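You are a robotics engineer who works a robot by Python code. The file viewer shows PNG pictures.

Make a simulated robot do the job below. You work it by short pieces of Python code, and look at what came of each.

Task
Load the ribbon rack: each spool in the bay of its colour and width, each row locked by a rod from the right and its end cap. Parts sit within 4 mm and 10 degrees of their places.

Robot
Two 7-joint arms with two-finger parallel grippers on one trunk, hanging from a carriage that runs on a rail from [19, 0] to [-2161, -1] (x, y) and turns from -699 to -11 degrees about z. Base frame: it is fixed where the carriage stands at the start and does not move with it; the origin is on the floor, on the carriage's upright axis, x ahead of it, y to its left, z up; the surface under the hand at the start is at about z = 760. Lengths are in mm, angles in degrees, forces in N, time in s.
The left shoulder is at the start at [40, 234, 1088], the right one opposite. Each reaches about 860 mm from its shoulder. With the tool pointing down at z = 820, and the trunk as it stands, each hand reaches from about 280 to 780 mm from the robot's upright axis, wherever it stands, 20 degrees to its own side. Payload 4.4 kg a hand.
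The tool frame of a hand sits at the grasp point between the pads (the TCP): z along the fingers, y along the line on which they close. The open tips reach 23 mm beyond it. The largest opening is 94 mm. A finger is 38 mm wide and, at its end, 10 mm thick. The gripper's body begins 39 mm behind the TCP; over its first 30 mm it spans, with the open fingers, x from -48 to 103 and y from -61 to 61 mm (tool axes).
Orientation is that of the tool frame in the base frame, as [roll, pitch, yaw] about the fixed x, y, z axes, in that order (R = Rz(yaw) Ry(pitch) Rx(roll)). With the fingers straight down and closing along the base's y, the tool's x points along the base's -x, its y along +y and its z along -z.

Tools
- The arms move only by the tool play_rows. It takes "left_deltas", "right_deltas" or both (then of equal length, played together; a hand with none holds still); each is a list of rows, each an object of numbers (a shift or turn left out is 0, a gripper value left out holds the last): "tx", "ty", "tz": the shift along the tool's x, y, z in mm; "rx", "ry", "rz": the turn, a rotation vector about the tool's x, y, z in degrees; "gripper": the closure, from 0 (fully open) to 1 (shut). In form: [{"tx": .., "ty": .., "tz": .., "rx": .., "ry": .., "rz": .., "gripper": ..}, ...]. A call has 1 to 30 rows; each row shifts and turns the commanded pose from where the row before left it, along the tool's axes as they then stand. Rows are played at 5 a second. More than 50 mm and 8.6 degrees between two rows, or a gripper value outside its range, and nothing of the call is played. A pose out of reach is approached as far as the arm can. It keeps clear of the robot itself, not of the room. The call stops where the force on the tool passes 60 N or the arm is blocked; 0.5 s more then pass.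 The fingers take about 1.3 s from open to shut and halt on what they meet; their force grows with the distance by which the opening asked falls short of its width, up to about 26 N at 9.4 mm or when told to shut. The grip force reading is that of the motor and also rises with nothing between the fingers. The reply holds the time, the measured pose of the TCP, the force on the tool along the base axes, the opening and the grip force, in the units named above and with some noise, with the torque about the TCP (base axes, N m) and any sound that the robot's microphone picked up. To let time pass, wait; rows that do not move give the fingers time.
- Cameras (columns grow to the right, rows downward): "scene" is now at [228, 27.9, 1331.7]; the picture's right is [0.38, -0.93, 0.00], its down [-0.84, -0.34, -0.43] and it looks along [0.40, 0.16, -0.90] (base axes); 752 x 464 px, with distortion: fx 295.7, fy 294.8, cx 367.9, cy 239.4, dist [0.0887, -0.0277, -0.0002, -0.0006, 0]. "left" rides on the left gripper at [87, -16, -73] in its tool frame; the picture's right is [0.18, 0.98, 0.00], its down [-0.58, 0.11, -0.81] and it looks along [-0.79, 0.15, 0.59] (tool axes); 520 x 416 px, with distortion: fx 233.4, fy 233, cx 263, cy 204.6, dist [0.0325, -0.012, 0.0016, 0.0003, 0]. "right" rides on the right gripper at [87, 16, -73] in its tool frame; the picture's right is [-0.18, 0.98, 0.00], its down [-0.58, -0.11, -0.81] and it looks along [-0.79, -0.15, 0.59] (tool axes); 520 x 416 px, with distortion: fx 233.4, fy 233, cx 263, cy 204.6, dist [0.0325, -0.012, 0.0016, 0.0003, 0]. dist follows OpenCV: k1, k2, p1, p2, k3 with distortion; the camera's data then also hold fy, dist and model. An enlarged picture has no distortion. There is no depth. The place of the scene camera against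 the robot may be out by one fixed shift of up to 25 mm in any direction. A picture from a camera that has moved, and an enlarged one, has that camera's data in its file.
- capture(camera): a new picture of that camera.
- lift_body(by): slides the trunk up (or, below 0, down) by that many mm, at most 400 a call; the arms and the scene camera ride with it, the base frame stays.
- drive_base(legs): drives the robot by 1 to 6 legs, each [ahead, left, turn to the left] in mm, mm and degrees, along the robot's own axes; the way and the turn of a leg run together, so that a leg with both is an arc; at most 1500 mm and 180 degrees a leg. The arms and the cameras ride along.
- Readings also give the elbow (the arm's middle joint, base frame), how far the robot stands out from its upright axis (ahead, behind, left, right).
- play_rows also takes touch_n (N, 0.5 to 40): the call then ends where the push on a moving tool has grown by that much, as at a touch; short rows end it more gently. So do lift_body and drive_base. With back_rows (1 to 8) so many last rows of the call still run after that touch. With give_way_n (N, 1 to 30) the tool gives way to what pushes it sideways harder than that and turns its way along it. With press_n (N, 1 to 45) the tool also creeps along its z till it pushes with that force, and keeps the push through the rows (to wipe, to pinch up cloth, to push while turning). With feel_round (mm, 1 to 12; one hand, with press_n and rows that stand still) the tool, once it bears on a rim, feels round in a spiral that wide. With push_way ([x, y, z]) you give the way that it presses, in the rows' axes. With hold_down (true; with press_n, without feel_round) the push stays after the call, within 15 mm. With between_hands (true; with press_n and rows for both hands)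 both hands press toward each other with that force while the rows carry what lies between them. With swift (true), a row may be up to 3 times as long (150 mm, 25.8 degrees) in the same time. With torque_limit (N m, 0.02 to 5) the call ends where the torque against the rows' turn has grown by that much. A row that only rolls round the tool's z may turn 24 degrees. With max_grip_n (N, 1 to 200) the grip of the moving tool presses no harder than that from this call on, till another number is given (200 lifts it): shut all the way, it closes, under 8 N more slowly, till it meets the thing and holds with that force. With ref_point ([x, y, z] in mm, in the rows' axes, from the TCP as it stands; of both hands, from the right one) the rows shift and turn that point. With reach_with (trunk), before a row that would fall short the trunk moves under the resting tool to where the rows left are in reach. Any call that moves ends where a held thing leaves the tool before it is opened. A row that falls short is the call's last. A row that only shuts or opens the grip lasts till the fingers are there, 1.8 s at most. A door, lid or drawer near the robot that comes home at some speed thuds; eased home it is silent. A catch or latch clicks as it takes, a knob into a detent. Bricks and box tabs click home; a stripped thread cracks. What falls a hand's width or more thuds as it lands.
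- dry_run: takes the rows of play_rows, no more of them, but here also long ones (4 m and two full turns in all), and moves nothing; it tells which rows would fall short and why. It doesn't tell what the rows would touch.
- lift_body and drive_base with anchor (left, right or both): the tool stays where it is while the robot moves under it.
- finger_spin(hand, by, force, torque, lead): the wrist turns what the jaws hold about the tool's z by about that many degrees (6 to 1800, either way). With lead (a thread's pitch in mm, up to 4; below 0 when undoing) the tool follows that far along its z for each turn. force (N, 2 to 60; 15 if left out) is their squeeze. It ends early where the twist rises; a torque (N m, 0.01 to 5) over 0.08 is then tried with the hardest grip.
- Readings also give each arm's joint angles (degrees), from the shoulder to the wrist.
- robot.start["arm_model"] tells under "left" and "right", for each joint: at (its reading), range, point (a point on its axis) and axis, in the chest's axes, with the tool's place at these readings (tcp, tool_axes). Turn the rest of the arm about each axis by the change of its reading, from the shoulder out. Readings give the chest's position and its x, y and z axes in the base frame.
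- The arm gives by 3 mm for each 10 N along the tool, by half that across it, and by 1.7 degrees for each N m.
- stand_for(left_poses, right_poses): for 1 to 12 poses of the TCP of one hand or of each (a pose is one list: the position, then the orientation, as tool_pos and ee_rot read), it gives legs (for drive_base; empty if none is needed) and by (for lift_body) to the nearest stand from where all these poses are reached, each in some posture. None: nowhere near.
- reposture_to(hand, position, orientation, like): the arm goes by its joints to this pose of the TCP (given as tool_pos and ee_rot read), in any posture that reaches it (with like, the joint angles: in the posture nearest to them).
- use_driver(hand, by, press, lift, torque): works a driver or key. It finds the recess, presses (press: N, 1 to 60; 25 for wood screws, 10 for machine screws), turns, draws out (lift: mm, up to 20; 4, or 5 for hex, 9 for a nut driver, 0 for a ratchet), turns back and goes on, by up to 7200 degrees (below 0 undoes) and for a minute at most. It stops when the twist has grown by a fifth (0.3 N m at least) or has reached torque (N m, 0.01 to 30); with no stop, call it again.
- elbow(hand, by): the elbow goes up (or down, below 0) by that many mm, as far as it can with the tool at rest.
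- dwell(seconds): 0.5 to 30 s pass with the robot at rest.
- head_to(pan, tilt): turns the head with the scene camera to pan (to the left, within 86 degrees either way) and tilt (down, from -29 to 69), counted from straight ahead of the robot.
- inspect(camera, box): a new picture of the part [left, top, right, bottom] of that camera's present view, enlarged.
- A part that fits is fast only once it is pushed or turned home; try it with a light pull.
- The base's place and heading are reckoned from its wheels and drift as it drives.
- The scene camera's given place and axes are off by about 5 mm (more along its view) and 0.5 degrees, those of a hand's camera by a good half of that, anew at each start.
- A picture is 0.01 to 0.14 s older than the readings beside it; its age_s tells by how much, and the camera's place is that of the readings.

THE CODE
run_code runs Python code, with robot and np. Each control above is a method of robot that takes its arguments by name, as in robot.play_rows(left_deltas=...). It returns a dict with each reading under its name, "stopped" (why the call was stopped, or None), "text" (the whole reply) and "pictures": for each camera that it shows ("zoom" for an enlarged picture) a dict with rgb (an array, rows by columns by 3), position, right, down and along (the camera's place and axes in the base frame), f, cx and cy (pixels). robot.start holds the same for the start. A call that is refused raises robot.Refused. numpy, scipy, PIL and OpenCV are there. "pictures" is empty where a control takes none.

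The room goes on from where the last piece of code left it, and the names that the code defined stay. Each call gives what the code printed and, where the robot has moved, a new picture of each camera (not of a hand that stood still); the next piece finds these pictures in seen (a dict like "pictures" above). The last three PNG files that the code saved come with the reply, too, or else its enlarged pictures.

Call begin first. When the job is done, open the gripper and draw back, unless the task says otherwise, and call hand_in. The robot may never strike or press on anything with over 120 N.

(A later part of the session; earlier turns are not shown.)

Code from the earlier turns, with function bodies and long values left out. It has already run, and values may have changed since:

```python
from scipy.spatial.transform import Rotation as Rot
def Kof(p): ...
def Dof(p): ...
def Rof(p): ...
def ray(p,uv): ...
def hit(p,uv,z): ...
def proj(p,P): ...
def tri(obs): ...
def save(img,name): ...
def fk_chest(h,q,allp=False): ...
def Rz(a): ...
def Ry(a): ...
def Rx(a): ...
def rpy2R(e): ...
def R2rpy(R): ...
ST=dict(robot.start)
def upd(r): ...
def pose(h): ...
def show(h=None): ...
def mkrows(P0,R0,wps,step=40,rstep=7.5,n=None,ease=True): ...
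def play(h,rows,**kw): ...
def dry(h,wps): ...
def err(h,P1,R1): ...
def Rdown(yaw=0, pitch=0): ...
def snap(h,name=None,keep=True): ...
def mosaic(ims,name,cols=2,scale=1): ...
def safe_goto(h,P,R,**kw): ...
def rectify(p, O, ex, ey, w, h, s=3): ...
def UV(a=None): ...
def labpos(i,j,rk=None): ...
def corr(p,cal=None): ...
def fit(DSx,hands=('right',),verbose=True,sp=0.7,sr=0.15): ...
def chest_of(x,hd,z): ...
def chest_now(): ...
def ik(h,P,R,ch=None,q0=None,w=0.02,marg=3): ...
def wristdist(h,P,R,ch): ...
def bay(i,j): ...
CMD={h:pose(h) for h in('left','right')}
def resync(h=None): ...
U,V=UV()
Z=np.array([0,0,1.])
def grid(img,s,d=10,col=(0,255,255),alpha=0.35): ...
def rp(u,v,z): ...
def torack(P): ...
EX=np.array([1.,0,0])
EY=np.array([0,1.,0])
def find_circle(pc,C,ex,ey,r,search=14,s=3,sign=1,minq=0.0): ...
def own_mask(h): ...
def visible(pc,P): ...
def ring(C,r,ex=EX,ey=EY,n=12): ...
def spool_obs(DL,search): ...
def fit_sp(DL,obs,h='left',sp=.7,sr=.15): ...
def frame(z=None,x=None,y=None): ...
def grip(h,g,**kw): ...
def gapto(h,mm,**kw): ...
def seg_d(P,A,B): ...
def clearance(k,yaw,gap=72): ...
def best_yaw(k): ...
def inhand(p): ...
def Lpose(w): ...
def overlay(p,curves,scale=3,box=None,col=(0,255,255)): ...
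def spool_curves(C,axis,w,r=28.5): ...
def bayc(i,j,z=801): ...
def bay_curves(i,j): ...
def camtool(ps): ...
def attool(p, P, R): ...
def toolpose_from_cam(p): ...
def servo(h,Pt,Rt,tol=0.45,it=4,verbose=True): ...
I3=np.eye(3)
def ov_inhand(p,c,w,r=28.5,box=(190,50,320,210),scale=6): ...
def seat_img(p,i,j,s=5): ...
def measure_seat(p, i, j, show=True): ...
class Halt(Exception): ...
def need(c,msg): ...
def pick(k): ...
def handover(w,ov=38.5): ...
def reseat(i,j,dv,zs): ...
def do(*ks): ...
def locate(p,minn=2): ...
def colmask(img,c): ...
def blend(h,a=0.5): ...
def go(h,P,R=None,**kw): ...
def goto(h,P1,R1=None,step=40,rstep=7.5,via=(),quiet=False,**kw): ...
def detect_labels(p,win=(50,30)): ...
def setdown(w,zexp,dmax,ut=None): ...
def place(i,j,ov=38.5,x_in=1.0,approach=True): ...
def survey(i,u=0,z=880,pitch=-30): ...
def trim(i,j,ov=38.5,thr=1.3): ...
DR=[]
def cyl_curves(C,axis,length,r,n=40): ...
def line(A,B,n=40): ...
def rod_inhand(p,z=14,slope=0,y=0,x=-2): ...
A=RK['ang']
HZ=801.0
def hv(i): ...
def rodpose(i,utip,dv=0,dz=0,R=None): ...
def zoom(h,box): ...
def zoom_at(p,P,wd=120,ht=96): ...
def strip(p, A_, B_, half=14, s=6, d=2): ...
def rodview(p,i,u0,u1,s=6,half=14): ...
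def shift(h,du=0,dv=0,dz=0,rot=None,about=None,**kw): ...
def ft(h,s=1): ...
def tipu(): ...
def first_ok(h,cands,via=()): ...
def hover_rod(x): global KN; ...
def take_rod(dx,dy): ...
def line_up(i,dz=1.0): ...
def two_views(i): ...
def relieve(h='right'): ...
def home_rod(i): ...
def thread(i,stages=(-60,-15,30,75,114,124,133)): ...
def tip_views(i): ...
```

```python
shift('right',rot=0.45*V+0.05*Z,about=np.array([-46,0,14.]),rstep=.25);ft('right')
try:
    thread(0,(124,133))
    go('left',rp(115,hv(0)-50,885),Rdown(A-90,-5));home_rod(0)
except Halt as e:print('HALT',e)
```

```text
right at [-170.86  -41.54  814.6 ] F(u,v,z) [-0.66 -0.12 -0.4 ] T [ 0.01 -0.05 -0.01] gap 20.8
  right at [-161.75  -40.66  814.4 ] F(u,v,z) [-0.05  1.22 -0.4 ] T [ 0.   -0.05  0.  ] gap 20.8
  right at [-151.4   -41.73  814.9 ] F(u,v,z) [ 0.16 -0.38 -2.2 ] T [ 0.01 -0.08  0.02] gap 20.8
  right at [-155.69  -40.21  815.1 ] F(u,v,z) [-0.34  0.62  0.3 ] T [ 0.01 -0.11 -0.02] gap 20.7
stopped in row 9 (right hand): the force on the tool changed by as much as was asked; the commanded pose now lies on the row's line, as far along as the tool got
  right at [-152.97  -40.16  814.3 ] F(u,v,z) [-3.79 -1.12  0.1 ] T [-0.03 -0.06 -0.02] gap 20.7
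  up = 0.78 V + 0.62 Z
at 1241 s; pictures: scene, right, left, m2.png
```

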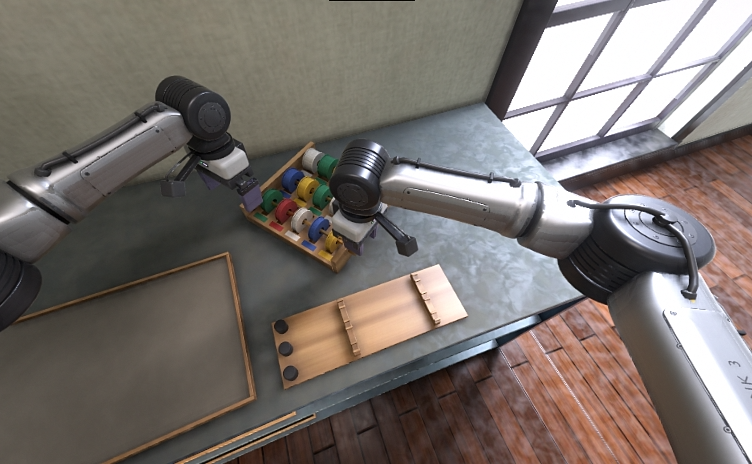

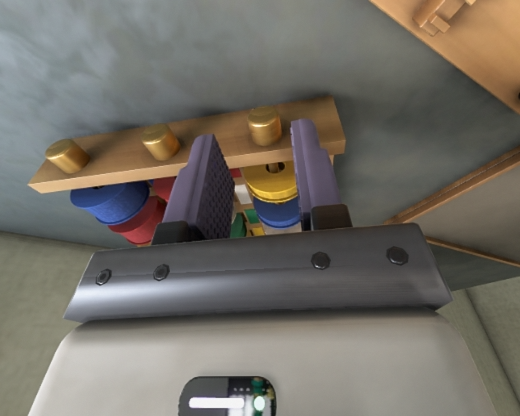

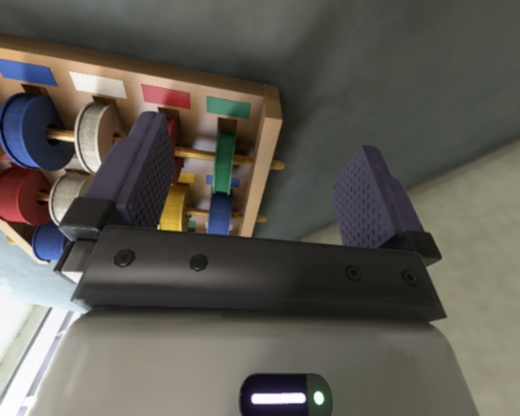

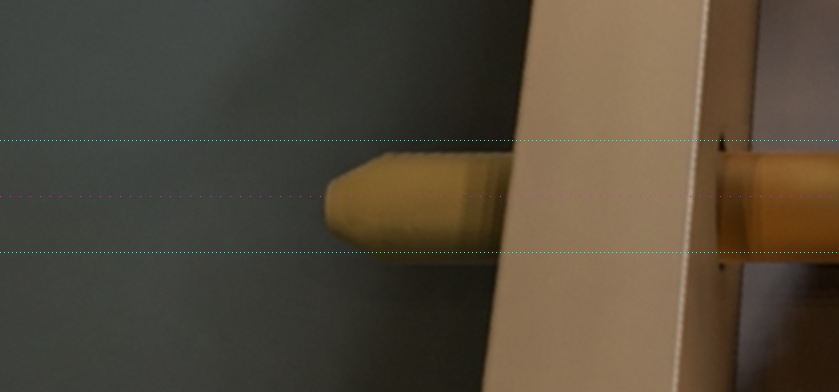

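```python
def Rrod(roll,lean=0):
    # like RI; rolled about the rod (fingers toward the back), and leaned toward the left (+U)
    return Rot.from_rotvec(np.radians(roll)*U).as_matrix()@Rdown(A,lean)
s=np.sign((Rrod(30)[:,2])@V);print('roll sign',s)
def Rrod(roll,lean=0): return Rot.from_rotvec(np.radians(roll*s_roll)*U).as_matrix()@Rdown(A,lean)
s_roll=s
for hd in(-25,-30,-35,-40,-45):
  for zc_ in(1020,):
    ch=chest_of(16,hd,zc_);o=[]
    for i in(2,0):
        RL=Rrod(30);PL=rp(175,hv(i),HZ)-15*RL[:,2];RRr=Rrod(15,30);PR=rp(-153,hv(i),HZ)-14*RRr[:,2]
        o+=[round(wristdist('left',PL,RL,ch)),round(wristdist('right',PR,RRr,ch))]
    print(hd,zc_,o)
ch=chest_of(16,-35,1020)
for nm,h,P,R,q0 in[('cap2','left',rp(155,hv(2),HZ)-15*Rrod(30)[:,2],Rrod(30),[85,10,-90,50,90,-80,80]),('cap0','left',rp(155,hv(0),HZ)-15*Rrod(30)[:,2],Rrod(30),[85,10,-90,50,90,-80,80]),('B','left',[398,-80,810],Rdown(-90,0),[85,40,-90,110,90,-80,0]),
   ('knob2','right',rp(-153,hv(2),HZ)-14*Rrod(15,30)[:,2],Rrod(15,30),[85,10,-90,50,90,-80,-20]),('pick','right',[345,25,795],Rdown(215,-55),[70,20,-70,110,90,-40,-130]),('lay','right',[398,-80,812],Rdown(90,35),[70,20,-70,100,90,-60,-40])]:
    q,e=ik(h,P,R,ch,q0);pts=ch[0]+fk_chest(h,q,True)[2]@ch[1].T;print(nm,q.round(0),round(e,1),'elbow',pts[3].round(0),'wrist',pts[5].round(0))
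```

```text
roll sign -1.0
-25 1020 [715, 585, 592, 487]
-30 1020 [695, 605, 574, 506]
-35 1020 [677, 625, 558, 524]
-40 1020 [659, 645, 542, 541]
-45 1020 [643, 664, 529, 558]
cap2 [ 81.  40. -83.  48.  90. -57.  78.] 0.0 elbow [556. 172. 976.] wrist [815. -27. 954.]
cap0 [ 79.  68. -86.  89.  84. -54.  94.] 0.0 elbow [511. 351. 991.] wrist [718. 101. 954.]
B [ 85.  45. -94. 134.  82. -87.  34.] 0.0 elbow [556. 206. 992.] wrist [398. -80. 972.]
knob2 [ 82.   4. -88.  65.  73. -55. -12.] 0.0 elbow [ 224. -422.  967.] wrist [ 529. -305.  948.]
pick [  59.   -1.  -95.  124.   18.  -70. -125.] 0.0 elbow [ 196. -370.  825.] wrist [236. -51. 888.]
lay [ 71.   7. -81. 102.  91. -70. -34.] 0.0 elbow [ 199. -428.  899.] wrist [ 398. -173.  945.]
at 1241 s; pictures: none, as the robot has not moved
```

```python
go('right',[450,-230,970],Rdown(40,0),via=[(CMD['right'][0]+[0,0,40],CMD['right'][1])])
go('left',[520,330,1000],Rdown(-20,0),via=[(CMD['left'][0]+[0,0,50],CMD['left'][1])]);gapto('left',36)
upd(robot.drive_base(legs=[[0,0,-17]]));upd(robot.lift_body(by=1022-ST['chest position'][2]));resync();show()
upd(robot.head_to(pan=25,tilt=50))
DC=[]
for P,R in[([400,10,860],Rdown(60,-25)),([390,0,835],Rdown(90,0)),([400,-60,850],Rdown(70,-25))]:
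    go('right',P,R,via=[(np.array([P[0],P[1],880.]),R)]);DC.append(snap('right',keep=False))
mosaic([grid(rectify(corr(DC[0]),[398,30,787],-EY,-EX,60,130,6),6),grid(rectify(corr(DC[1]),[398,30,787],-EY,-EX,60,130,6),6),grid(rectify(corr(DR[3]),[398,30,787],-EY,-EX,60,130,6),6),grid(rectify(corr(DC[2]),[398,-67,785.5],-EY,-EX,60,130,6),6)],'m.png',4)
```

```text
left [595.2 164.8 938.8] [179.9  -0.1 142.7] F [ 0.  -0.4  0.1] gap 35.5 gf 0.2 q [  88.   90.  -74.  119.   96. -102.   29.]
right [ 365.4 -349.4  911.5] [-179.8    0.  -157.4] F [ 0.2 -0.6  0. ] gap 35.9 gf 0.0 q [ 89.  26. -81. 104.  91. -99.  18.]
base [16.4, 4.0, -37.1] chest [15.8, -0.4, 1023.4] t 1250.3 stopped None
Traceback (most recent call last):
  File "code78", line 8, in <module>
    go('right',P,R,via=[(np.array([P[0],P[1],880.]),R)]);DC.append(snap('right',keep=False))
    ~~^^^^^^^^^^^^^^^^^^^^^^^^^^^^^^^^^^^^^^^^^^^^^^^^^^
  File "code37", line 13, in go
    t=dry(h,list(kw.get('via',()))+[(P,R)]);need('every row is in reach' in t,t)
                                            ~~~~^^^^^^^^^^^^^^^^^^^^^^^^^^^^^^^^
  File "code35", line 5, in need
    if not c: raise Halt(msg)
              ^^^^^^^^^^^^^^^
Halt: right hand would fall short: row 7, 8 (row 7: joint 2 at its end (1 is at the shoulder); short by 42.0 mm and 5.0 degrees; no clear posture reaches the last pose from here; it does with the tool turned by [28.0, 6.0, -9.0] degrees about the base axes; with reach_with the robot looks for a place from which the rows are in reach)
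at 1252 s; pictures: scene, right, left
```

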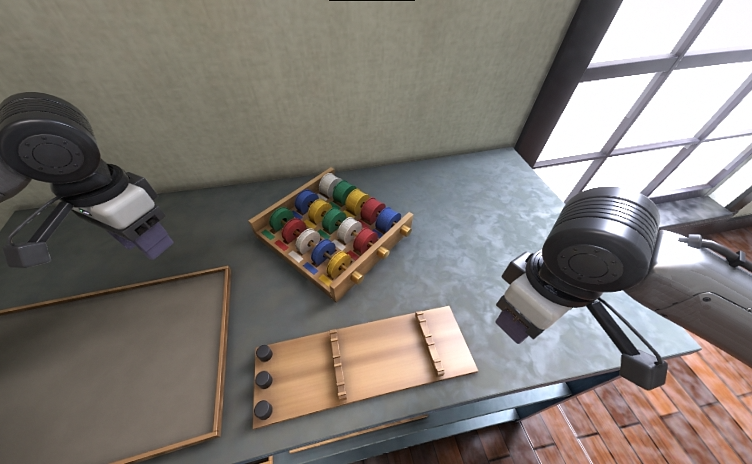

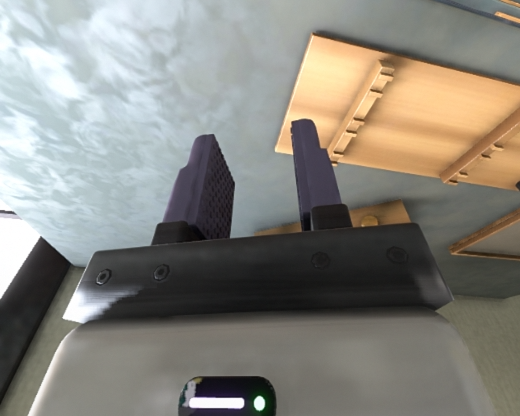

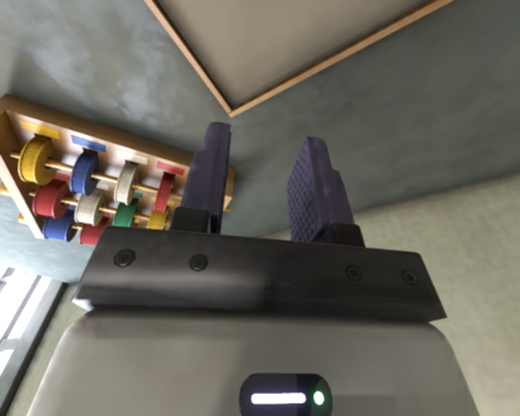

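```python
gapto('left',94)
DC=[]
go('left',rp(100,-60,900),Rdown(A-90,-10));p=snap('left',keep=False);L=locate(p);print(L[2:],L[0]-p['tool'][0])
for P,R in[([430,20,860],Rdown(-10,-28)),([410,50,835],Rdown(-80,0)),([420,-70,850],Rdown(-60,-25))]:
    go('left',P,R,via=[(np.array([P[0],P[1],885.]),R)]);DC.append(snap('left',keep=False))
go('left',[560,170,930],Rdown(-40,0),via=[(np.array([440,-30,900.]),Rdown(-50,-10))])
mosaic([grid(rectify(corr(DC[0]),[398,30,787],-EY,-EX,60,130,6),6),grid(rectify(corr(DC[1]),[398,30,787],-EY,-EX,60,130,6),6),grid(rectify(corr(DR[3]),[398,30,787],-EY,-EX,60,130,6),6),grid(rectify(corr(DC[2]),[398,-67,785.5],-EY,-EX,60,130,6),6)],'m.png',4)
```

```text
(5, array([ 0.16,  1.85, -1.15,  0.  , -0.01,  0.14]), np.float64(0.20750806463381177)) [ 0.03 -0.78  0.49]
Traceback (most recent call last):
  File "code79", line 6, in <module>
    go('left',P,R,via=[(np.array([P[0],P[1],885.]),R)]);DC.append(snap('left',keep=False))
    ~~^^^^^^^^^^^^^^^^^^^^^^^^^^^^^^^^^^^^^^^^^^^^^^^^^
  File "code37", line 13, in go
    t=dry(h,list(kw.get('via',()))+[(P,R)]);need('every row is in reach' in t,t)
                                            ~~~~^^^^^^^^^^^^^^^^^^^^^^^^^^^^^^^^
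  File "code35", line 5, in need
    if not c: raise Halt(msg)
              ^^^^^^^^^^^^^^^
Halt: left hand would fall short: row 4, 5, 6 (row 4: joint 4 at its end (1 is at the shoulder); short by 4.0 mm and 4.0 degrees; the last pose is in reach with the trunk moved by 150.0 mm; with reach_with the robot looks for a place from which the rows are in reach)
at 1258 s; pictures: scene, left
```

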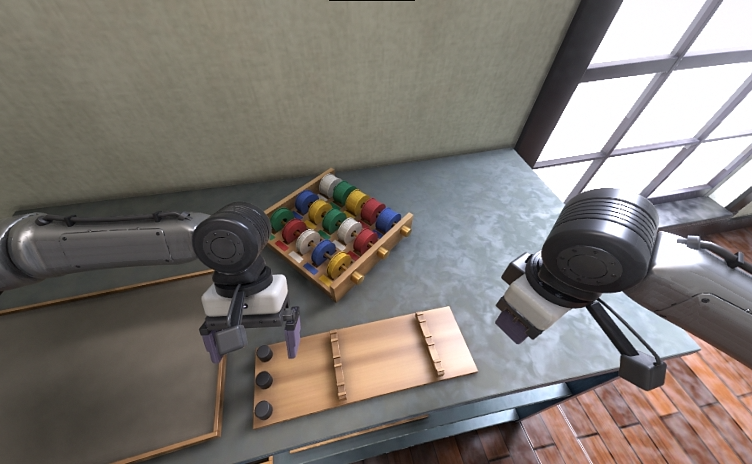

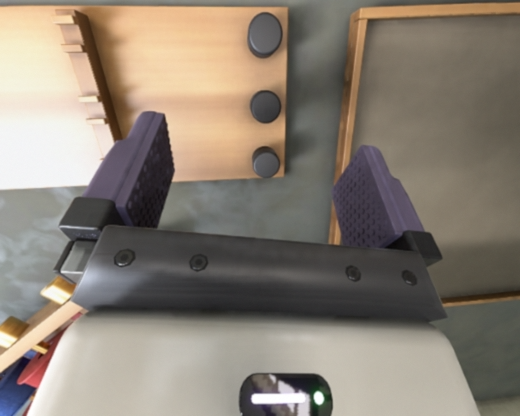

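```python
for P,R in[([430,0,835],Rdown(-70,-12)),([420,-70,850],Rdown(-60,-25)),([430,-60,835],Rdown(0,-5))]:
    try: go('left',P,R,via=[(np.array([P[0],P[1],870.]),R)]);DC.append(snap('left',keep=False))
    except Halt as e:print(e)
go('left',[560,170,930],Rdown(-40,0),via=[(np.array([460,-30,900.]),Rdown(-40,-10))])
mosaic([grid(rectify(corr(p),[398,30,787],-EY,-EX,50,130,6),6) for p in(DC[0],DC[1],DR[3])]+[grid(rectify(corr(p),[398,-67,785.5],-EY,-EX,50,130,6),6) for p in DC[2:]],'m.png',5)
```

```text
at 1269 s; pictures: scene, left, m.png
```

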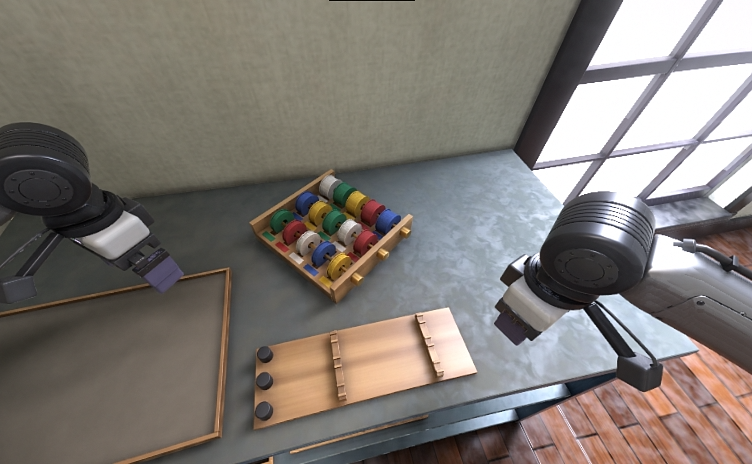

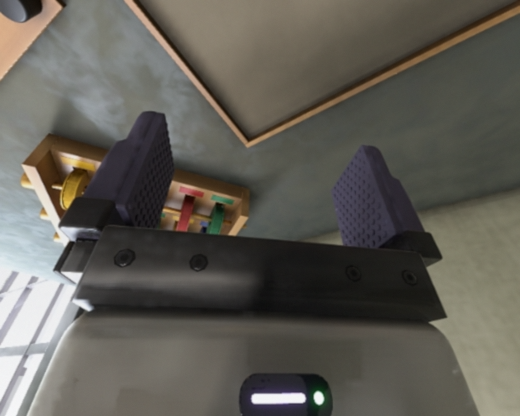

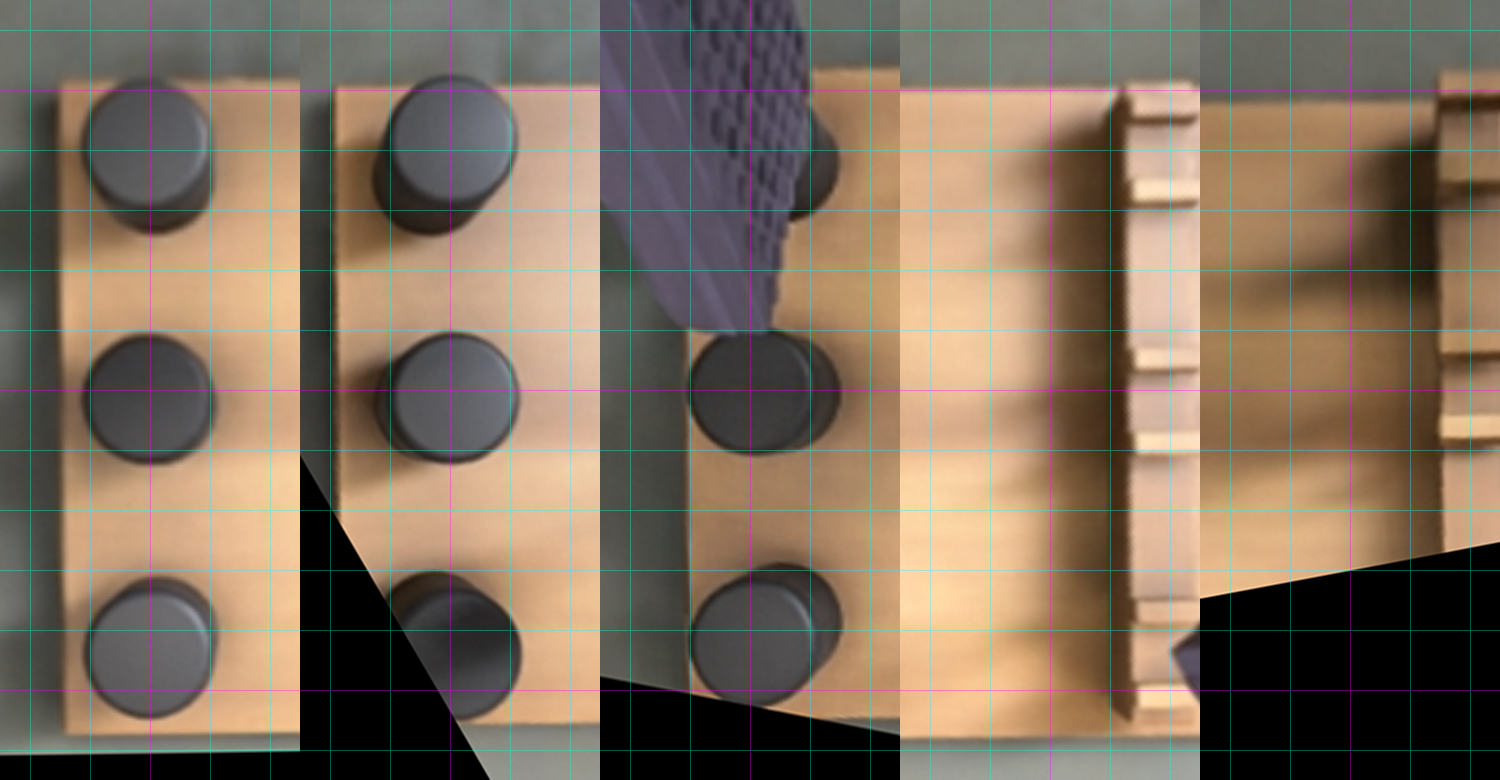

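```python
CAPS=[np.array([354.5,29.8,787.]),np.array([397.,30.,787.]),np.array([439.7,30.4,787.])]
FH=35;fv=Rz(FH)[:,0];RCP=Rdown(FH+180,-55);C0=np.array([-17,0,23.])
def cap_pick_pose(c,zc): return np.array([c[0],c[1],zc])-4*fv-RCP@C0
gapto('right',34)
Ph=cap_pick_pose(CAPS[0],768+26)
via=[(np.array([380,-200,900.]),Rdown(110,0)),(np.array([360,-40,880.]),Rdown(190,-30)),(Ph+[0,0,30],RCP)]
print(dry('right',via+[(Ph,RCP),(Ph-[0,0,28],RCP)]))
go('right',Ph,RCP,via=via,step=30);show('right');print(ST['right_elbow'])
p=snap('right',keep=False);q=corr(attool(p,*p['tool']))
save(grid(rectify(q,CAPS[0],Rz(FH-90)[:,0],-fv,70,70,10),10),'m.png')
```

```text
every row is in reach
right [341.3  22.6 822.4] [179.9 -55.2  35.2] F [ 0.7  1.2 -0.2] gap 33.9 gf 0.1 q [  82.   -6. -106.  125.   20.  -62. -102.]
[238.3, -376.2, 961.5]
at 1277 s; pictures: scene, right, m.png
```

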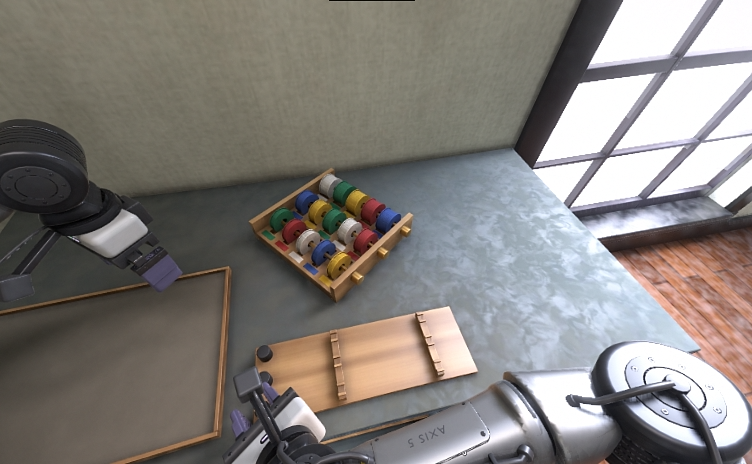

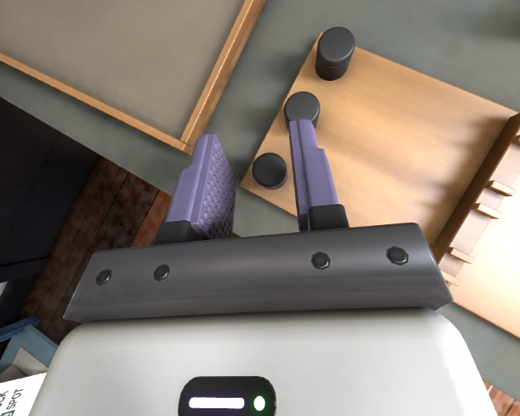

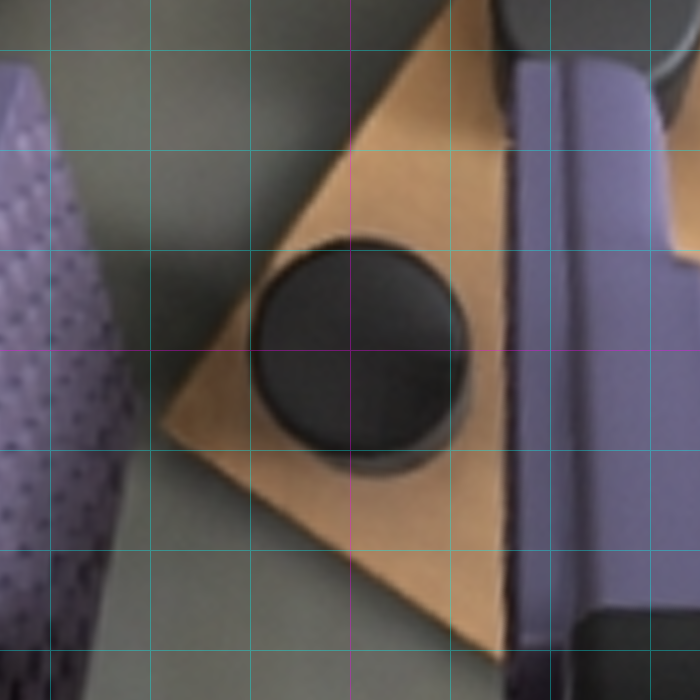

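```python
def cap_descend(c):
    Pm,Rm=pose('right');d=cap_pick_pose(c,0)-Pm;d[2]=0;print('shift',d)
    P,R=CMD['right'];go('right',P+d,R);P,R=CMD['right'];go('right',P-[0,0,20],R,step=4,touch_n=3)
    P,R=CMD['right'];r=goto('right',P-[0,0,12],R,step=1,touch_n=2.5,quiet=True);Pm,Rm=pose('right');print(r['stopped'] is not None,'corner z',(Pm+Rm@C0)[2])
    need(r['stopped'] and abs((Pm+Rm@C0)[2]-766)<4,'no board')
    shift('right',dz=.8);grip('right',1,max_grip_n=18);show('right');need(19.5<ST['right_finger_gap']<23,'cap gap')
    p0=snap('right',keep=False)
    P,R=CMD['right'];go('right',P+[0,0,20],R,step=4);go('right',P+[0,0,70],R,step=15);show('right');return p0
pc0=cap_descend(CAPS[0]+0.9*Rz(FH-90)[:,0]+.2*fv)
pc1=snap('right',keep=False)
th=np.radians(55);AC=np.array([np.sin(th),0,-np.cos(th)]);FC=np.array([np.cos(th),0,np.sin(th)])
CC=C0+4*FC+8.5*AC;print(CC)
mosaic([overlay(attool(p,np.zeros(3),I3),cyl_curves(CC,AC,20,10.6),6,(210,110,320,230)) for p in(pc0,pc1)],'m.png',2)
```

```text
shift [ 3.16 -0.93  0.  ]
True corner z 769.1140513879851
right [346.7  21.6 796.6] [179.9 -55.2  35.1] F [ 0.8  0.  -0.2] gap 21.8 gf 13.7 q [  79.   -6. -108.  123.   17.  -60. -101.]
right [345.7  23.4 866.7] [179.9 -55.1  35. ] F [-0.6  0.3  0.2] gap 21.8 gf 14.2 q [  87.   -6. -100.  127.   28.  -63. -102.]
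[-7.74  0.   21.4 ]
at 1287 s; pictures: scene, right, m.png
```

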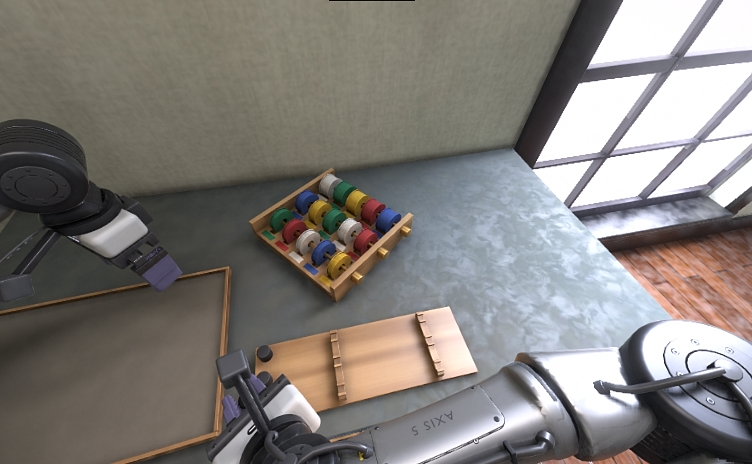

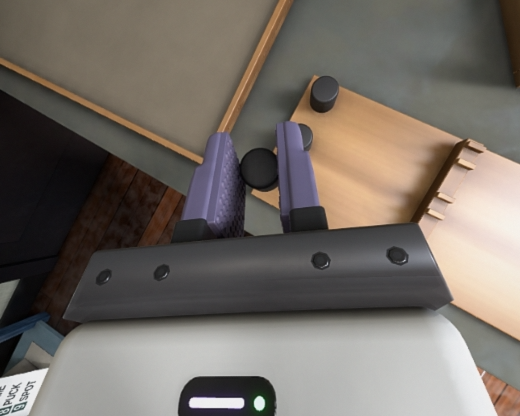

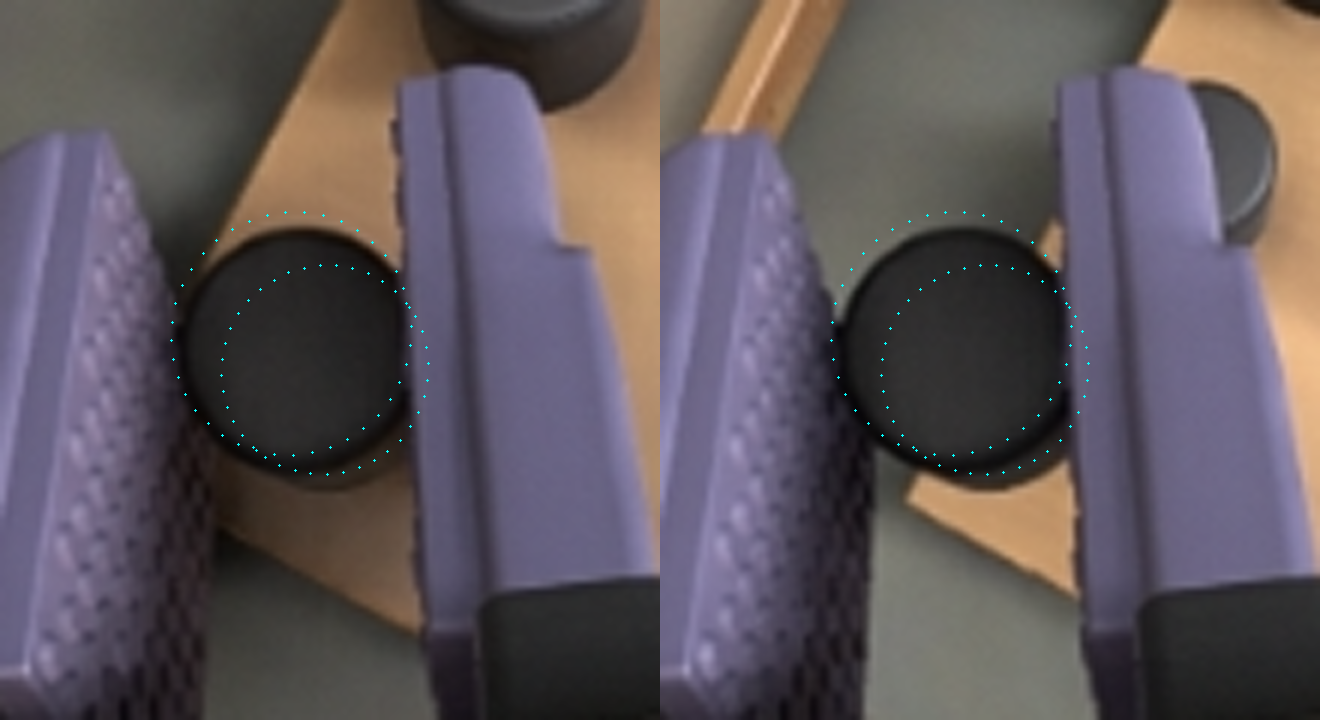

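```python
CC=C0+2.6*FC+7.3*AC
RLD=Rdown(90.3,35);CR=np.array([398.7,-246.5,795.2]);print(RLD@AC)
def to_cradle():
    P,R=CMD['right']
    go('right',CR+[0,0,16]-RLD@CC,RLD,via=[(np.array([370,-90,885.]),Rdown(170,-15)),(CR+[0,0,70]-RLD@CC,RLD)],step=25)
to_cradle();show('right')
pr=snap('right',keep=False);q=corr(attool(pr,*pr['tool']))
go('left',[410,-130,835],Rdown(-95,10),via=[(np.array([480,-60,900.]),Rdown(-70,0))])
pl=snap('left',keep=False);zz=zoom_at(pl,CR+[0,0,8],100,80);save(zz['rgb'],'z.png')
ps=snap('scene',keep=False);uv=proj(ps,CR)[0];z2=zoom('scene',[uv[0]-60,uv[1]-40,uv[0]+60,uv[1]+40]);save(z2['rgb'],'z2.png')
save(grid(rectify(q,[398.7,-246.5,785.5],-EX,-EY,70,70,10),10),'m.png')
```

```text
[ 0.01 -1.    0.  ]
right [ 398.4 -265.4  824.1] [179.7  34.7 -89.7] F [-0.2 -0.3  1. ] gap 21.8 gf 14.4 q [ 74.  22. -79.  95. 105. -78. -59.]
at 1297 s; pictures: scene, right, left, z.png, z2.png, m.png
```

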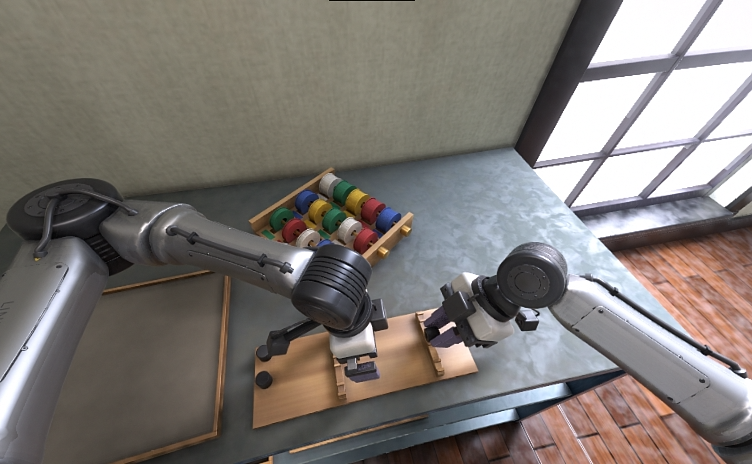

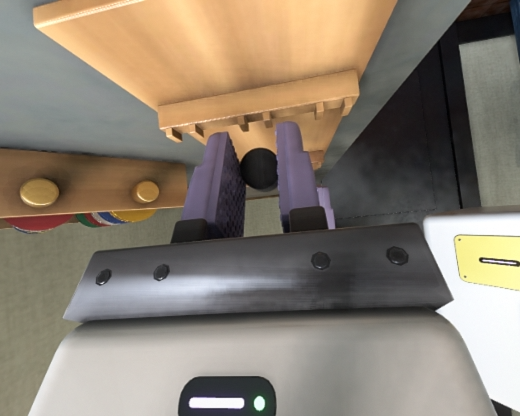

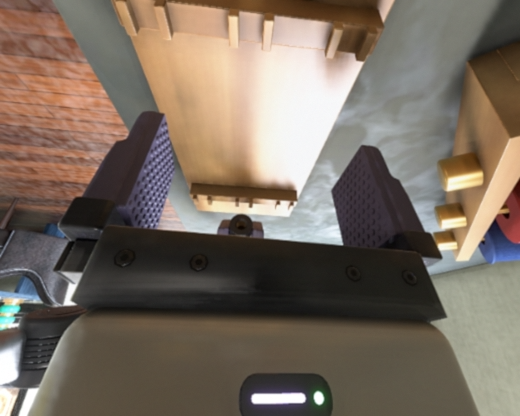

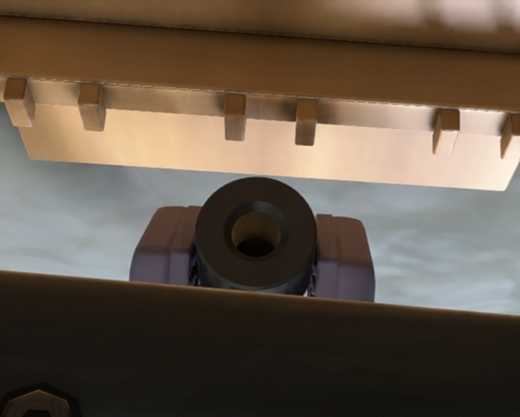

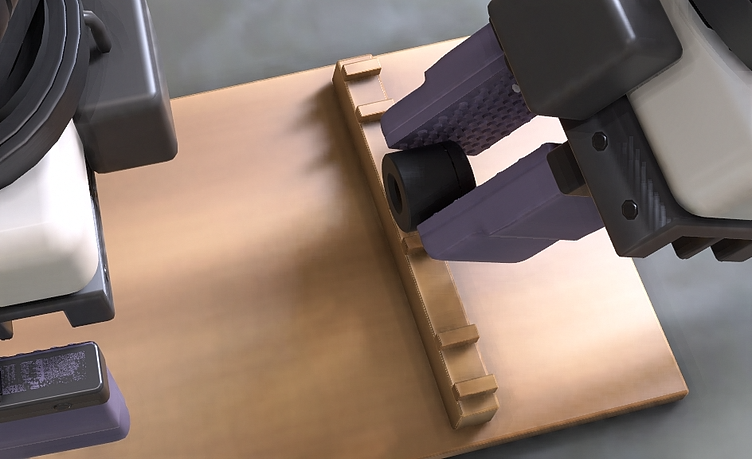

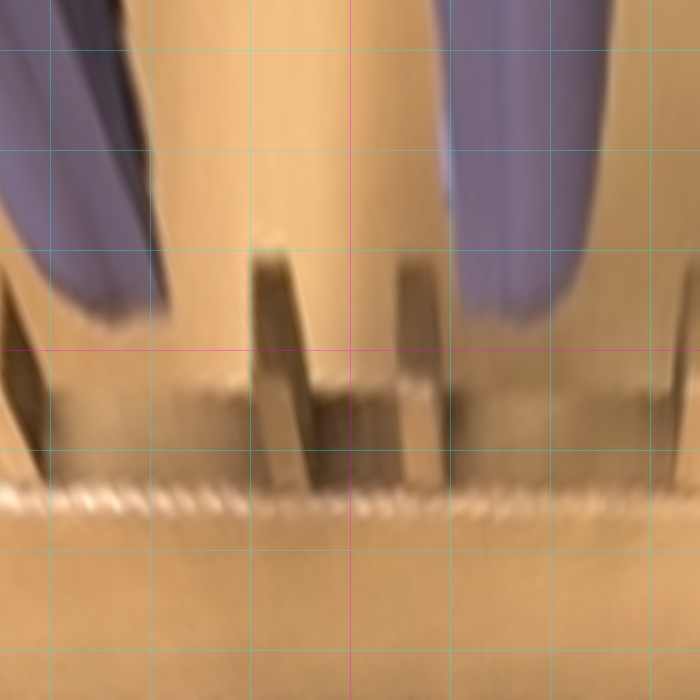

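```python
def lay():
    shift('right',dz=-9,step=3,touch_n=3)
    r=shift('right',dz=-12,step=.8,touch_n=2);Pm,Rm=pose('right');c=Pm+Rm@CC;print(r['stopped'] is not None,'cap centre',c,ST['right_force'])
    need(r['stopped'] and abs(c[2]-795)<3,'cradle height')
    gapto('right',32);upd(robot.dwell(seconds=.7));P,R=CMD['right'];go('right',P+[0,-8,30],R,step=5)
    go('right',[430,-400,880],Rdown(60,20))
lay()
pl=snap('left',keep=False);zz=zoom_at(pl,CR,100,80);save(zz['rgb'],'z.png')
RB=Rdown(-89.7,0);gapto('left',36)
go('left',[399,-258,838],RB);pl=snap('left',keep=False);show('left')
save(overlay(attool(pl,*pl['tool']),cyl_curves(CR,EY,20,11),6,(200,80,330,210)),'m.png')
ps=snap('scene',keep=False);uv=proj(ps,CR)[0];z2=zoom('scene',[uv[0]-60,uv[1]-40,uv[0]+60,uv[1]+40]);save(z2['rgb'],'z2.png')
```

```text
True cap centre [ 398.92 -247.74  796.01] [0.4, -0.2, 1.2]
left [ 398.  -258.1  838.5] [179.9  -0.1  90.4] F [-0.2  0.5  0.2] gap 35.7 gf 0.3 q [ 86.  22. -89. 106.  86. -90.  32.]
at 1310 s; pictures: scene, right, left, z.png, m.png, z2.png
```

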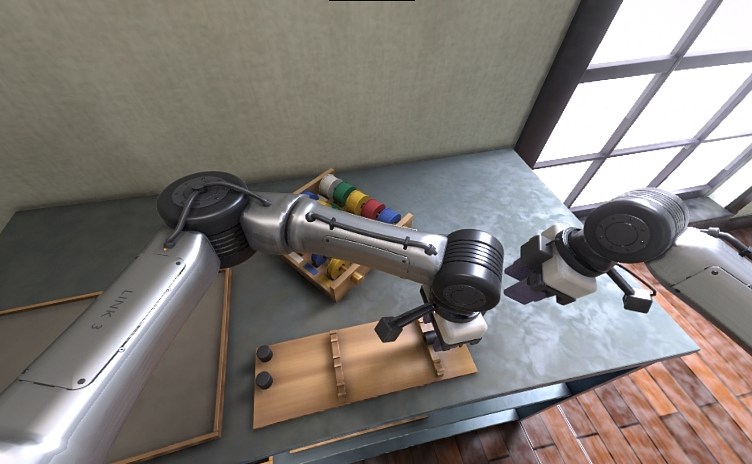

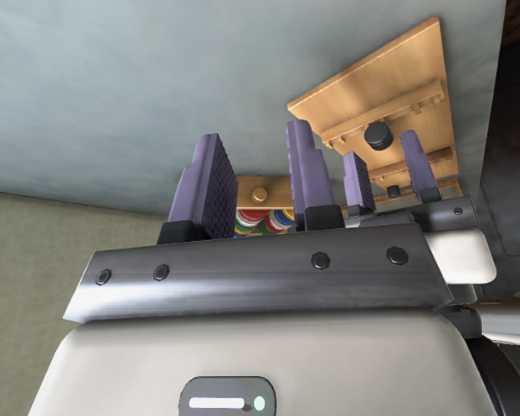

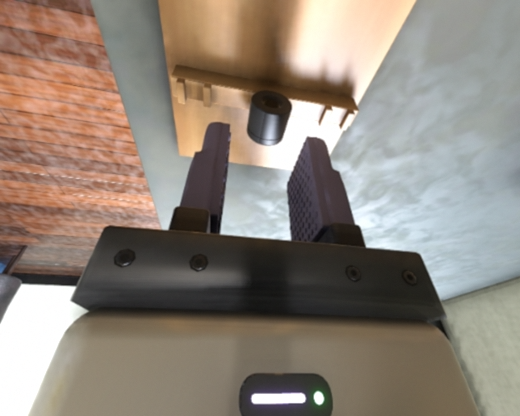

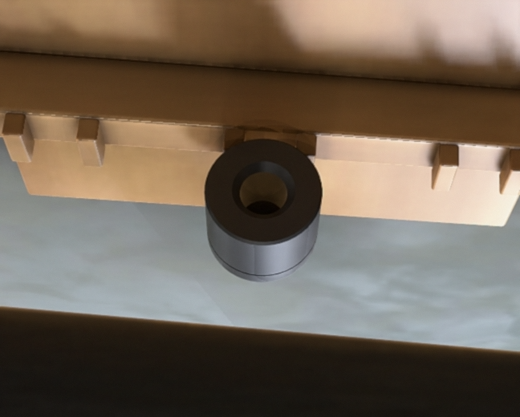

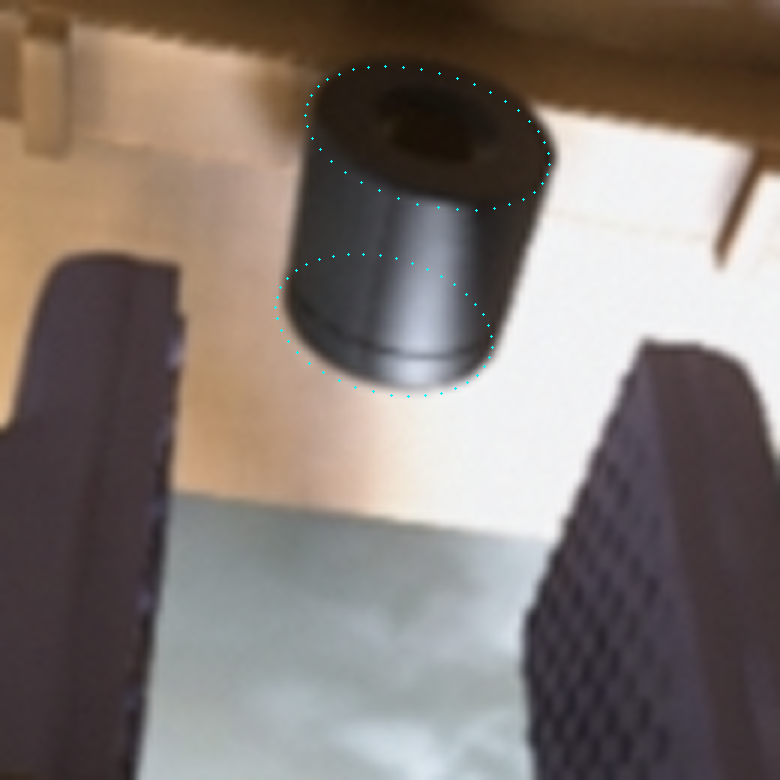

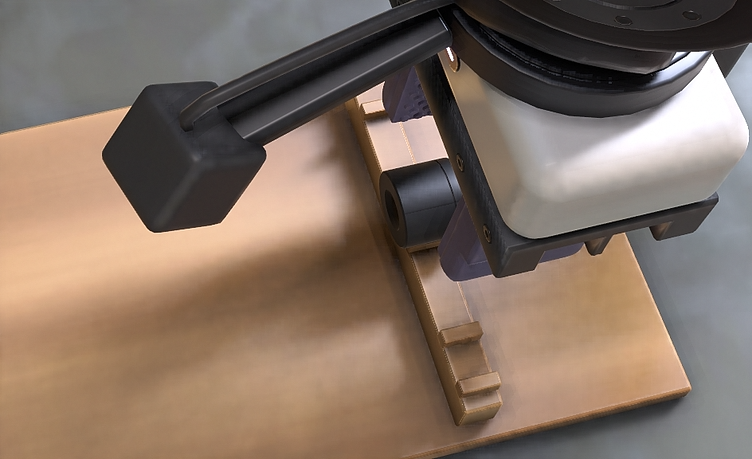

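```python
def regrip_cap(dx=0,dy=0):
    P,R=CMD['left'];go('left',P+[dx,dy,809.8-pose('left')[0][2]],R,step=3,touch_n=3)
    grip('left',1,max_grip_n=200);show('left');need(20<ST['left_finger_gap']<23,'cap gap')
    P,R=CMD['left'];go('left',P+[0,0,12],R,step=3);go('left',P+[0,0,80],R,step=15)
def cap_inhand(c=(12,0,14),ax=(1,0,0)):
    p=snap('left',keep=False);z=zoom('left',[215,95,325,183]);c=np.array(c,float);ax=np.array(ax,float)
    q=corr(attool(z,np.zeros(3),I3));q.pop('h')
    R=frame(ax,x=[.3,.5,.8])
    return overlay(q,cyl_curves(c,ax,20,11,60)+[ring(c+10*ax,6,R[:,0],R[:,1],30)],2),q
regrip_cap(0.9,0.2)
im,qc=cap_inhand();save(im,'m.png')
```

```text
left [ 399.8 -258.1  809. ] [179.9   0.   90.4] F [0.2 0.2 0.6] gap 21.4 gf 26.1 q [ 84.  22. -91. 106.  83. -88.  32.]
at 1316 s; pictures: scene, left, m.png
```

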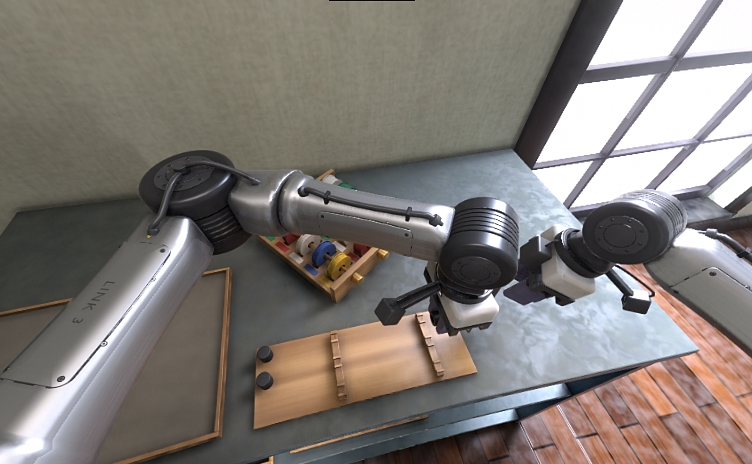

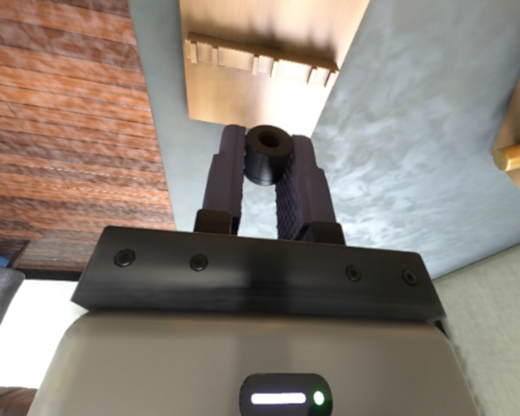

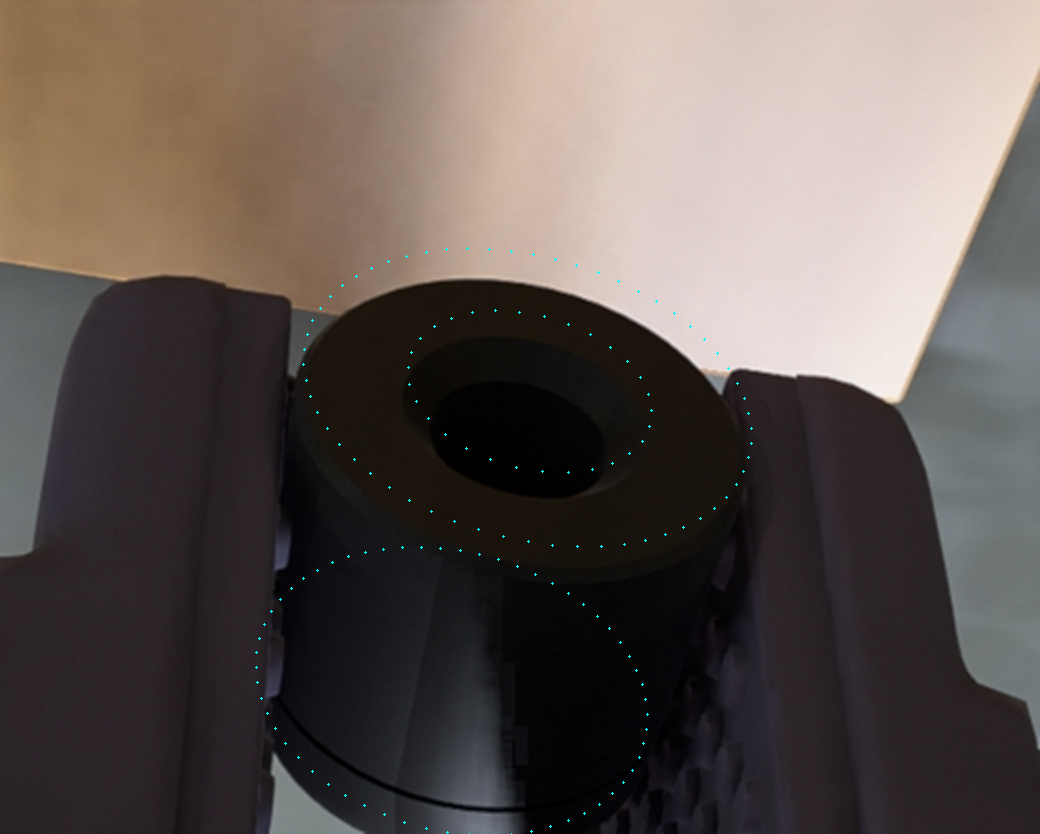

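```python
def hit_plane(q,uv,P0,n):
    d=ray(q,uv);return q['position']+d*(((np.array(P0)-q['position'])@n)/(d@np.array(n)))[:,None]
print(hit_plane(qc,np.array([[290,297],[730,372],[225,285],[800,378]])/2,[0,0,23],np.array([0,0,1.])))
CF=np.array([20.9,0,13.2])      # centre of the cap's open face in the left tool
RL=Rrod(30)
def cappose(i,u,dv=0,dz=0): return rp(u,hv(i)+dv,800.2+dz)-RL@CF
via=[(np.array([520,-100,900.]),Rdown(-25,0)),(np.array([690,20,900.]),Rrod(20)),(cappose(2,165,-40,70),RL),(cappose(2,165,0,40),RL)]
print(dry('left',via+[(cappose(2,165),RL),(cappose(2,130),RL)]))
go('left',cappose(2,165,0,40),RL,via=via[:-1],step=25);show('left');print(ST['left_elbow'])
Pm,Rm=pose('left');print('max x of hand box',max((Pm+Rm@np.array([x,y,z]))[0] for x,y,z in[(-48,s*25,-45) for s in(-1,1)]+[(-30,s*50,-45) for s in(-1,1)]+[(-19,s*25,23) for s in(-1,1)]))
```

```text
[[ 18.59 -11.57  23.  ]
 [ 18.27  11.81  23.  ]
 [ 18.69 -14.9   23.  ]
 [ 18.58  15.56  23.  ]]
every row is in reach
left [887.3 -73.9 849.7] [-150.    -0.1 -142.7] F [ 0.3 -0.8  0.4] gap 21.4 gf 26.4 q [ 82.  42. -78.  44.  90. -61.  73.]
[563.8, 165.1, 992.6]
max x of hand box 925.0394242466024
at 1323 s; pictures: scene, left
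```

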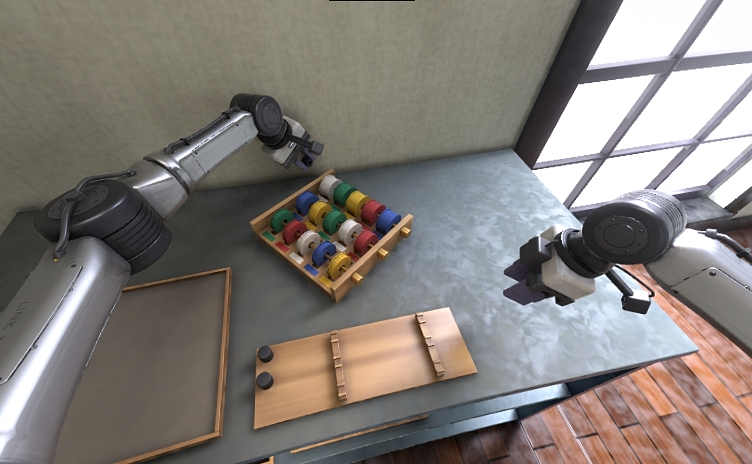

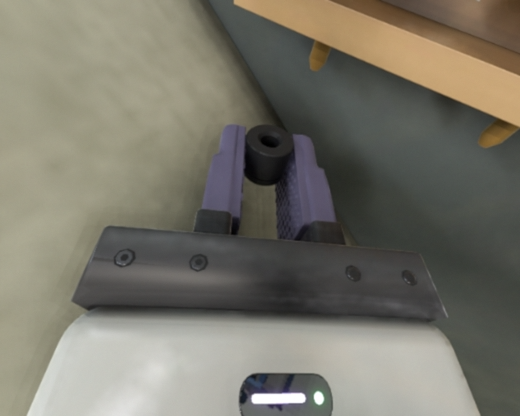

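```python
RKN=Rrod(15,25);C1=np.array([-19,0,23.])
def knobpose(i,up=0): 
    n=Rrod(15)[:,2];return rp(-133.5,hv(i),800.3)+3*n-RKN@C1-up*n
def tipview(i,name='m.png',utip=145.7):
    p=snap('left',keep=False);z=zoom('left',[205,70,335,174]);P,R=p['tool']
    q=corr(attool(z,np.zeros(3),I3));q.pop('h')
    cur=[line(CF+[0,s*4,0],CF+[30,s*4,0],30) for s in(-1,1)]+[ring(CF,6,EY,Z,24)]
    im=overlay(q,cur,2);save(im,name);return q
go('left',cappose(2,156,0,40),RL,step=5);go('left',cappose(2,156),RL,step=4,touch_n=3);go('left',cappose(2,152),RL,step=2,touch_n=3);ft('left')
qc=tipview(2)
gapto('right',36);go('right',knobpose(2,30),RKN,via=[(knobpose(2,80)-30*U,RKN)])
pr=snap('right',keep=False);ft('right')
save(overlay(attool(pr,*pr['tool']),cyl_curves(rp(-139.3,hv(2),800.3),U,18.5,10.8),5,(190,70,340,230)),'m2.png')
```

```text
left at [173.41 112.24 810.3 ] F(u,v,z) [-0.18 -0.26 -0.6 ] T [-0.02 -0.   -0.01] gap 21.4
  right at [-161.12  108.45  838.5 ] F(u,v,z) [-0.85  1.12  1.  ] T [-0.01  0.03  0.02] gap 35.6
at 1333 s; pictures: scene, right, left, m.png, m2.png
```

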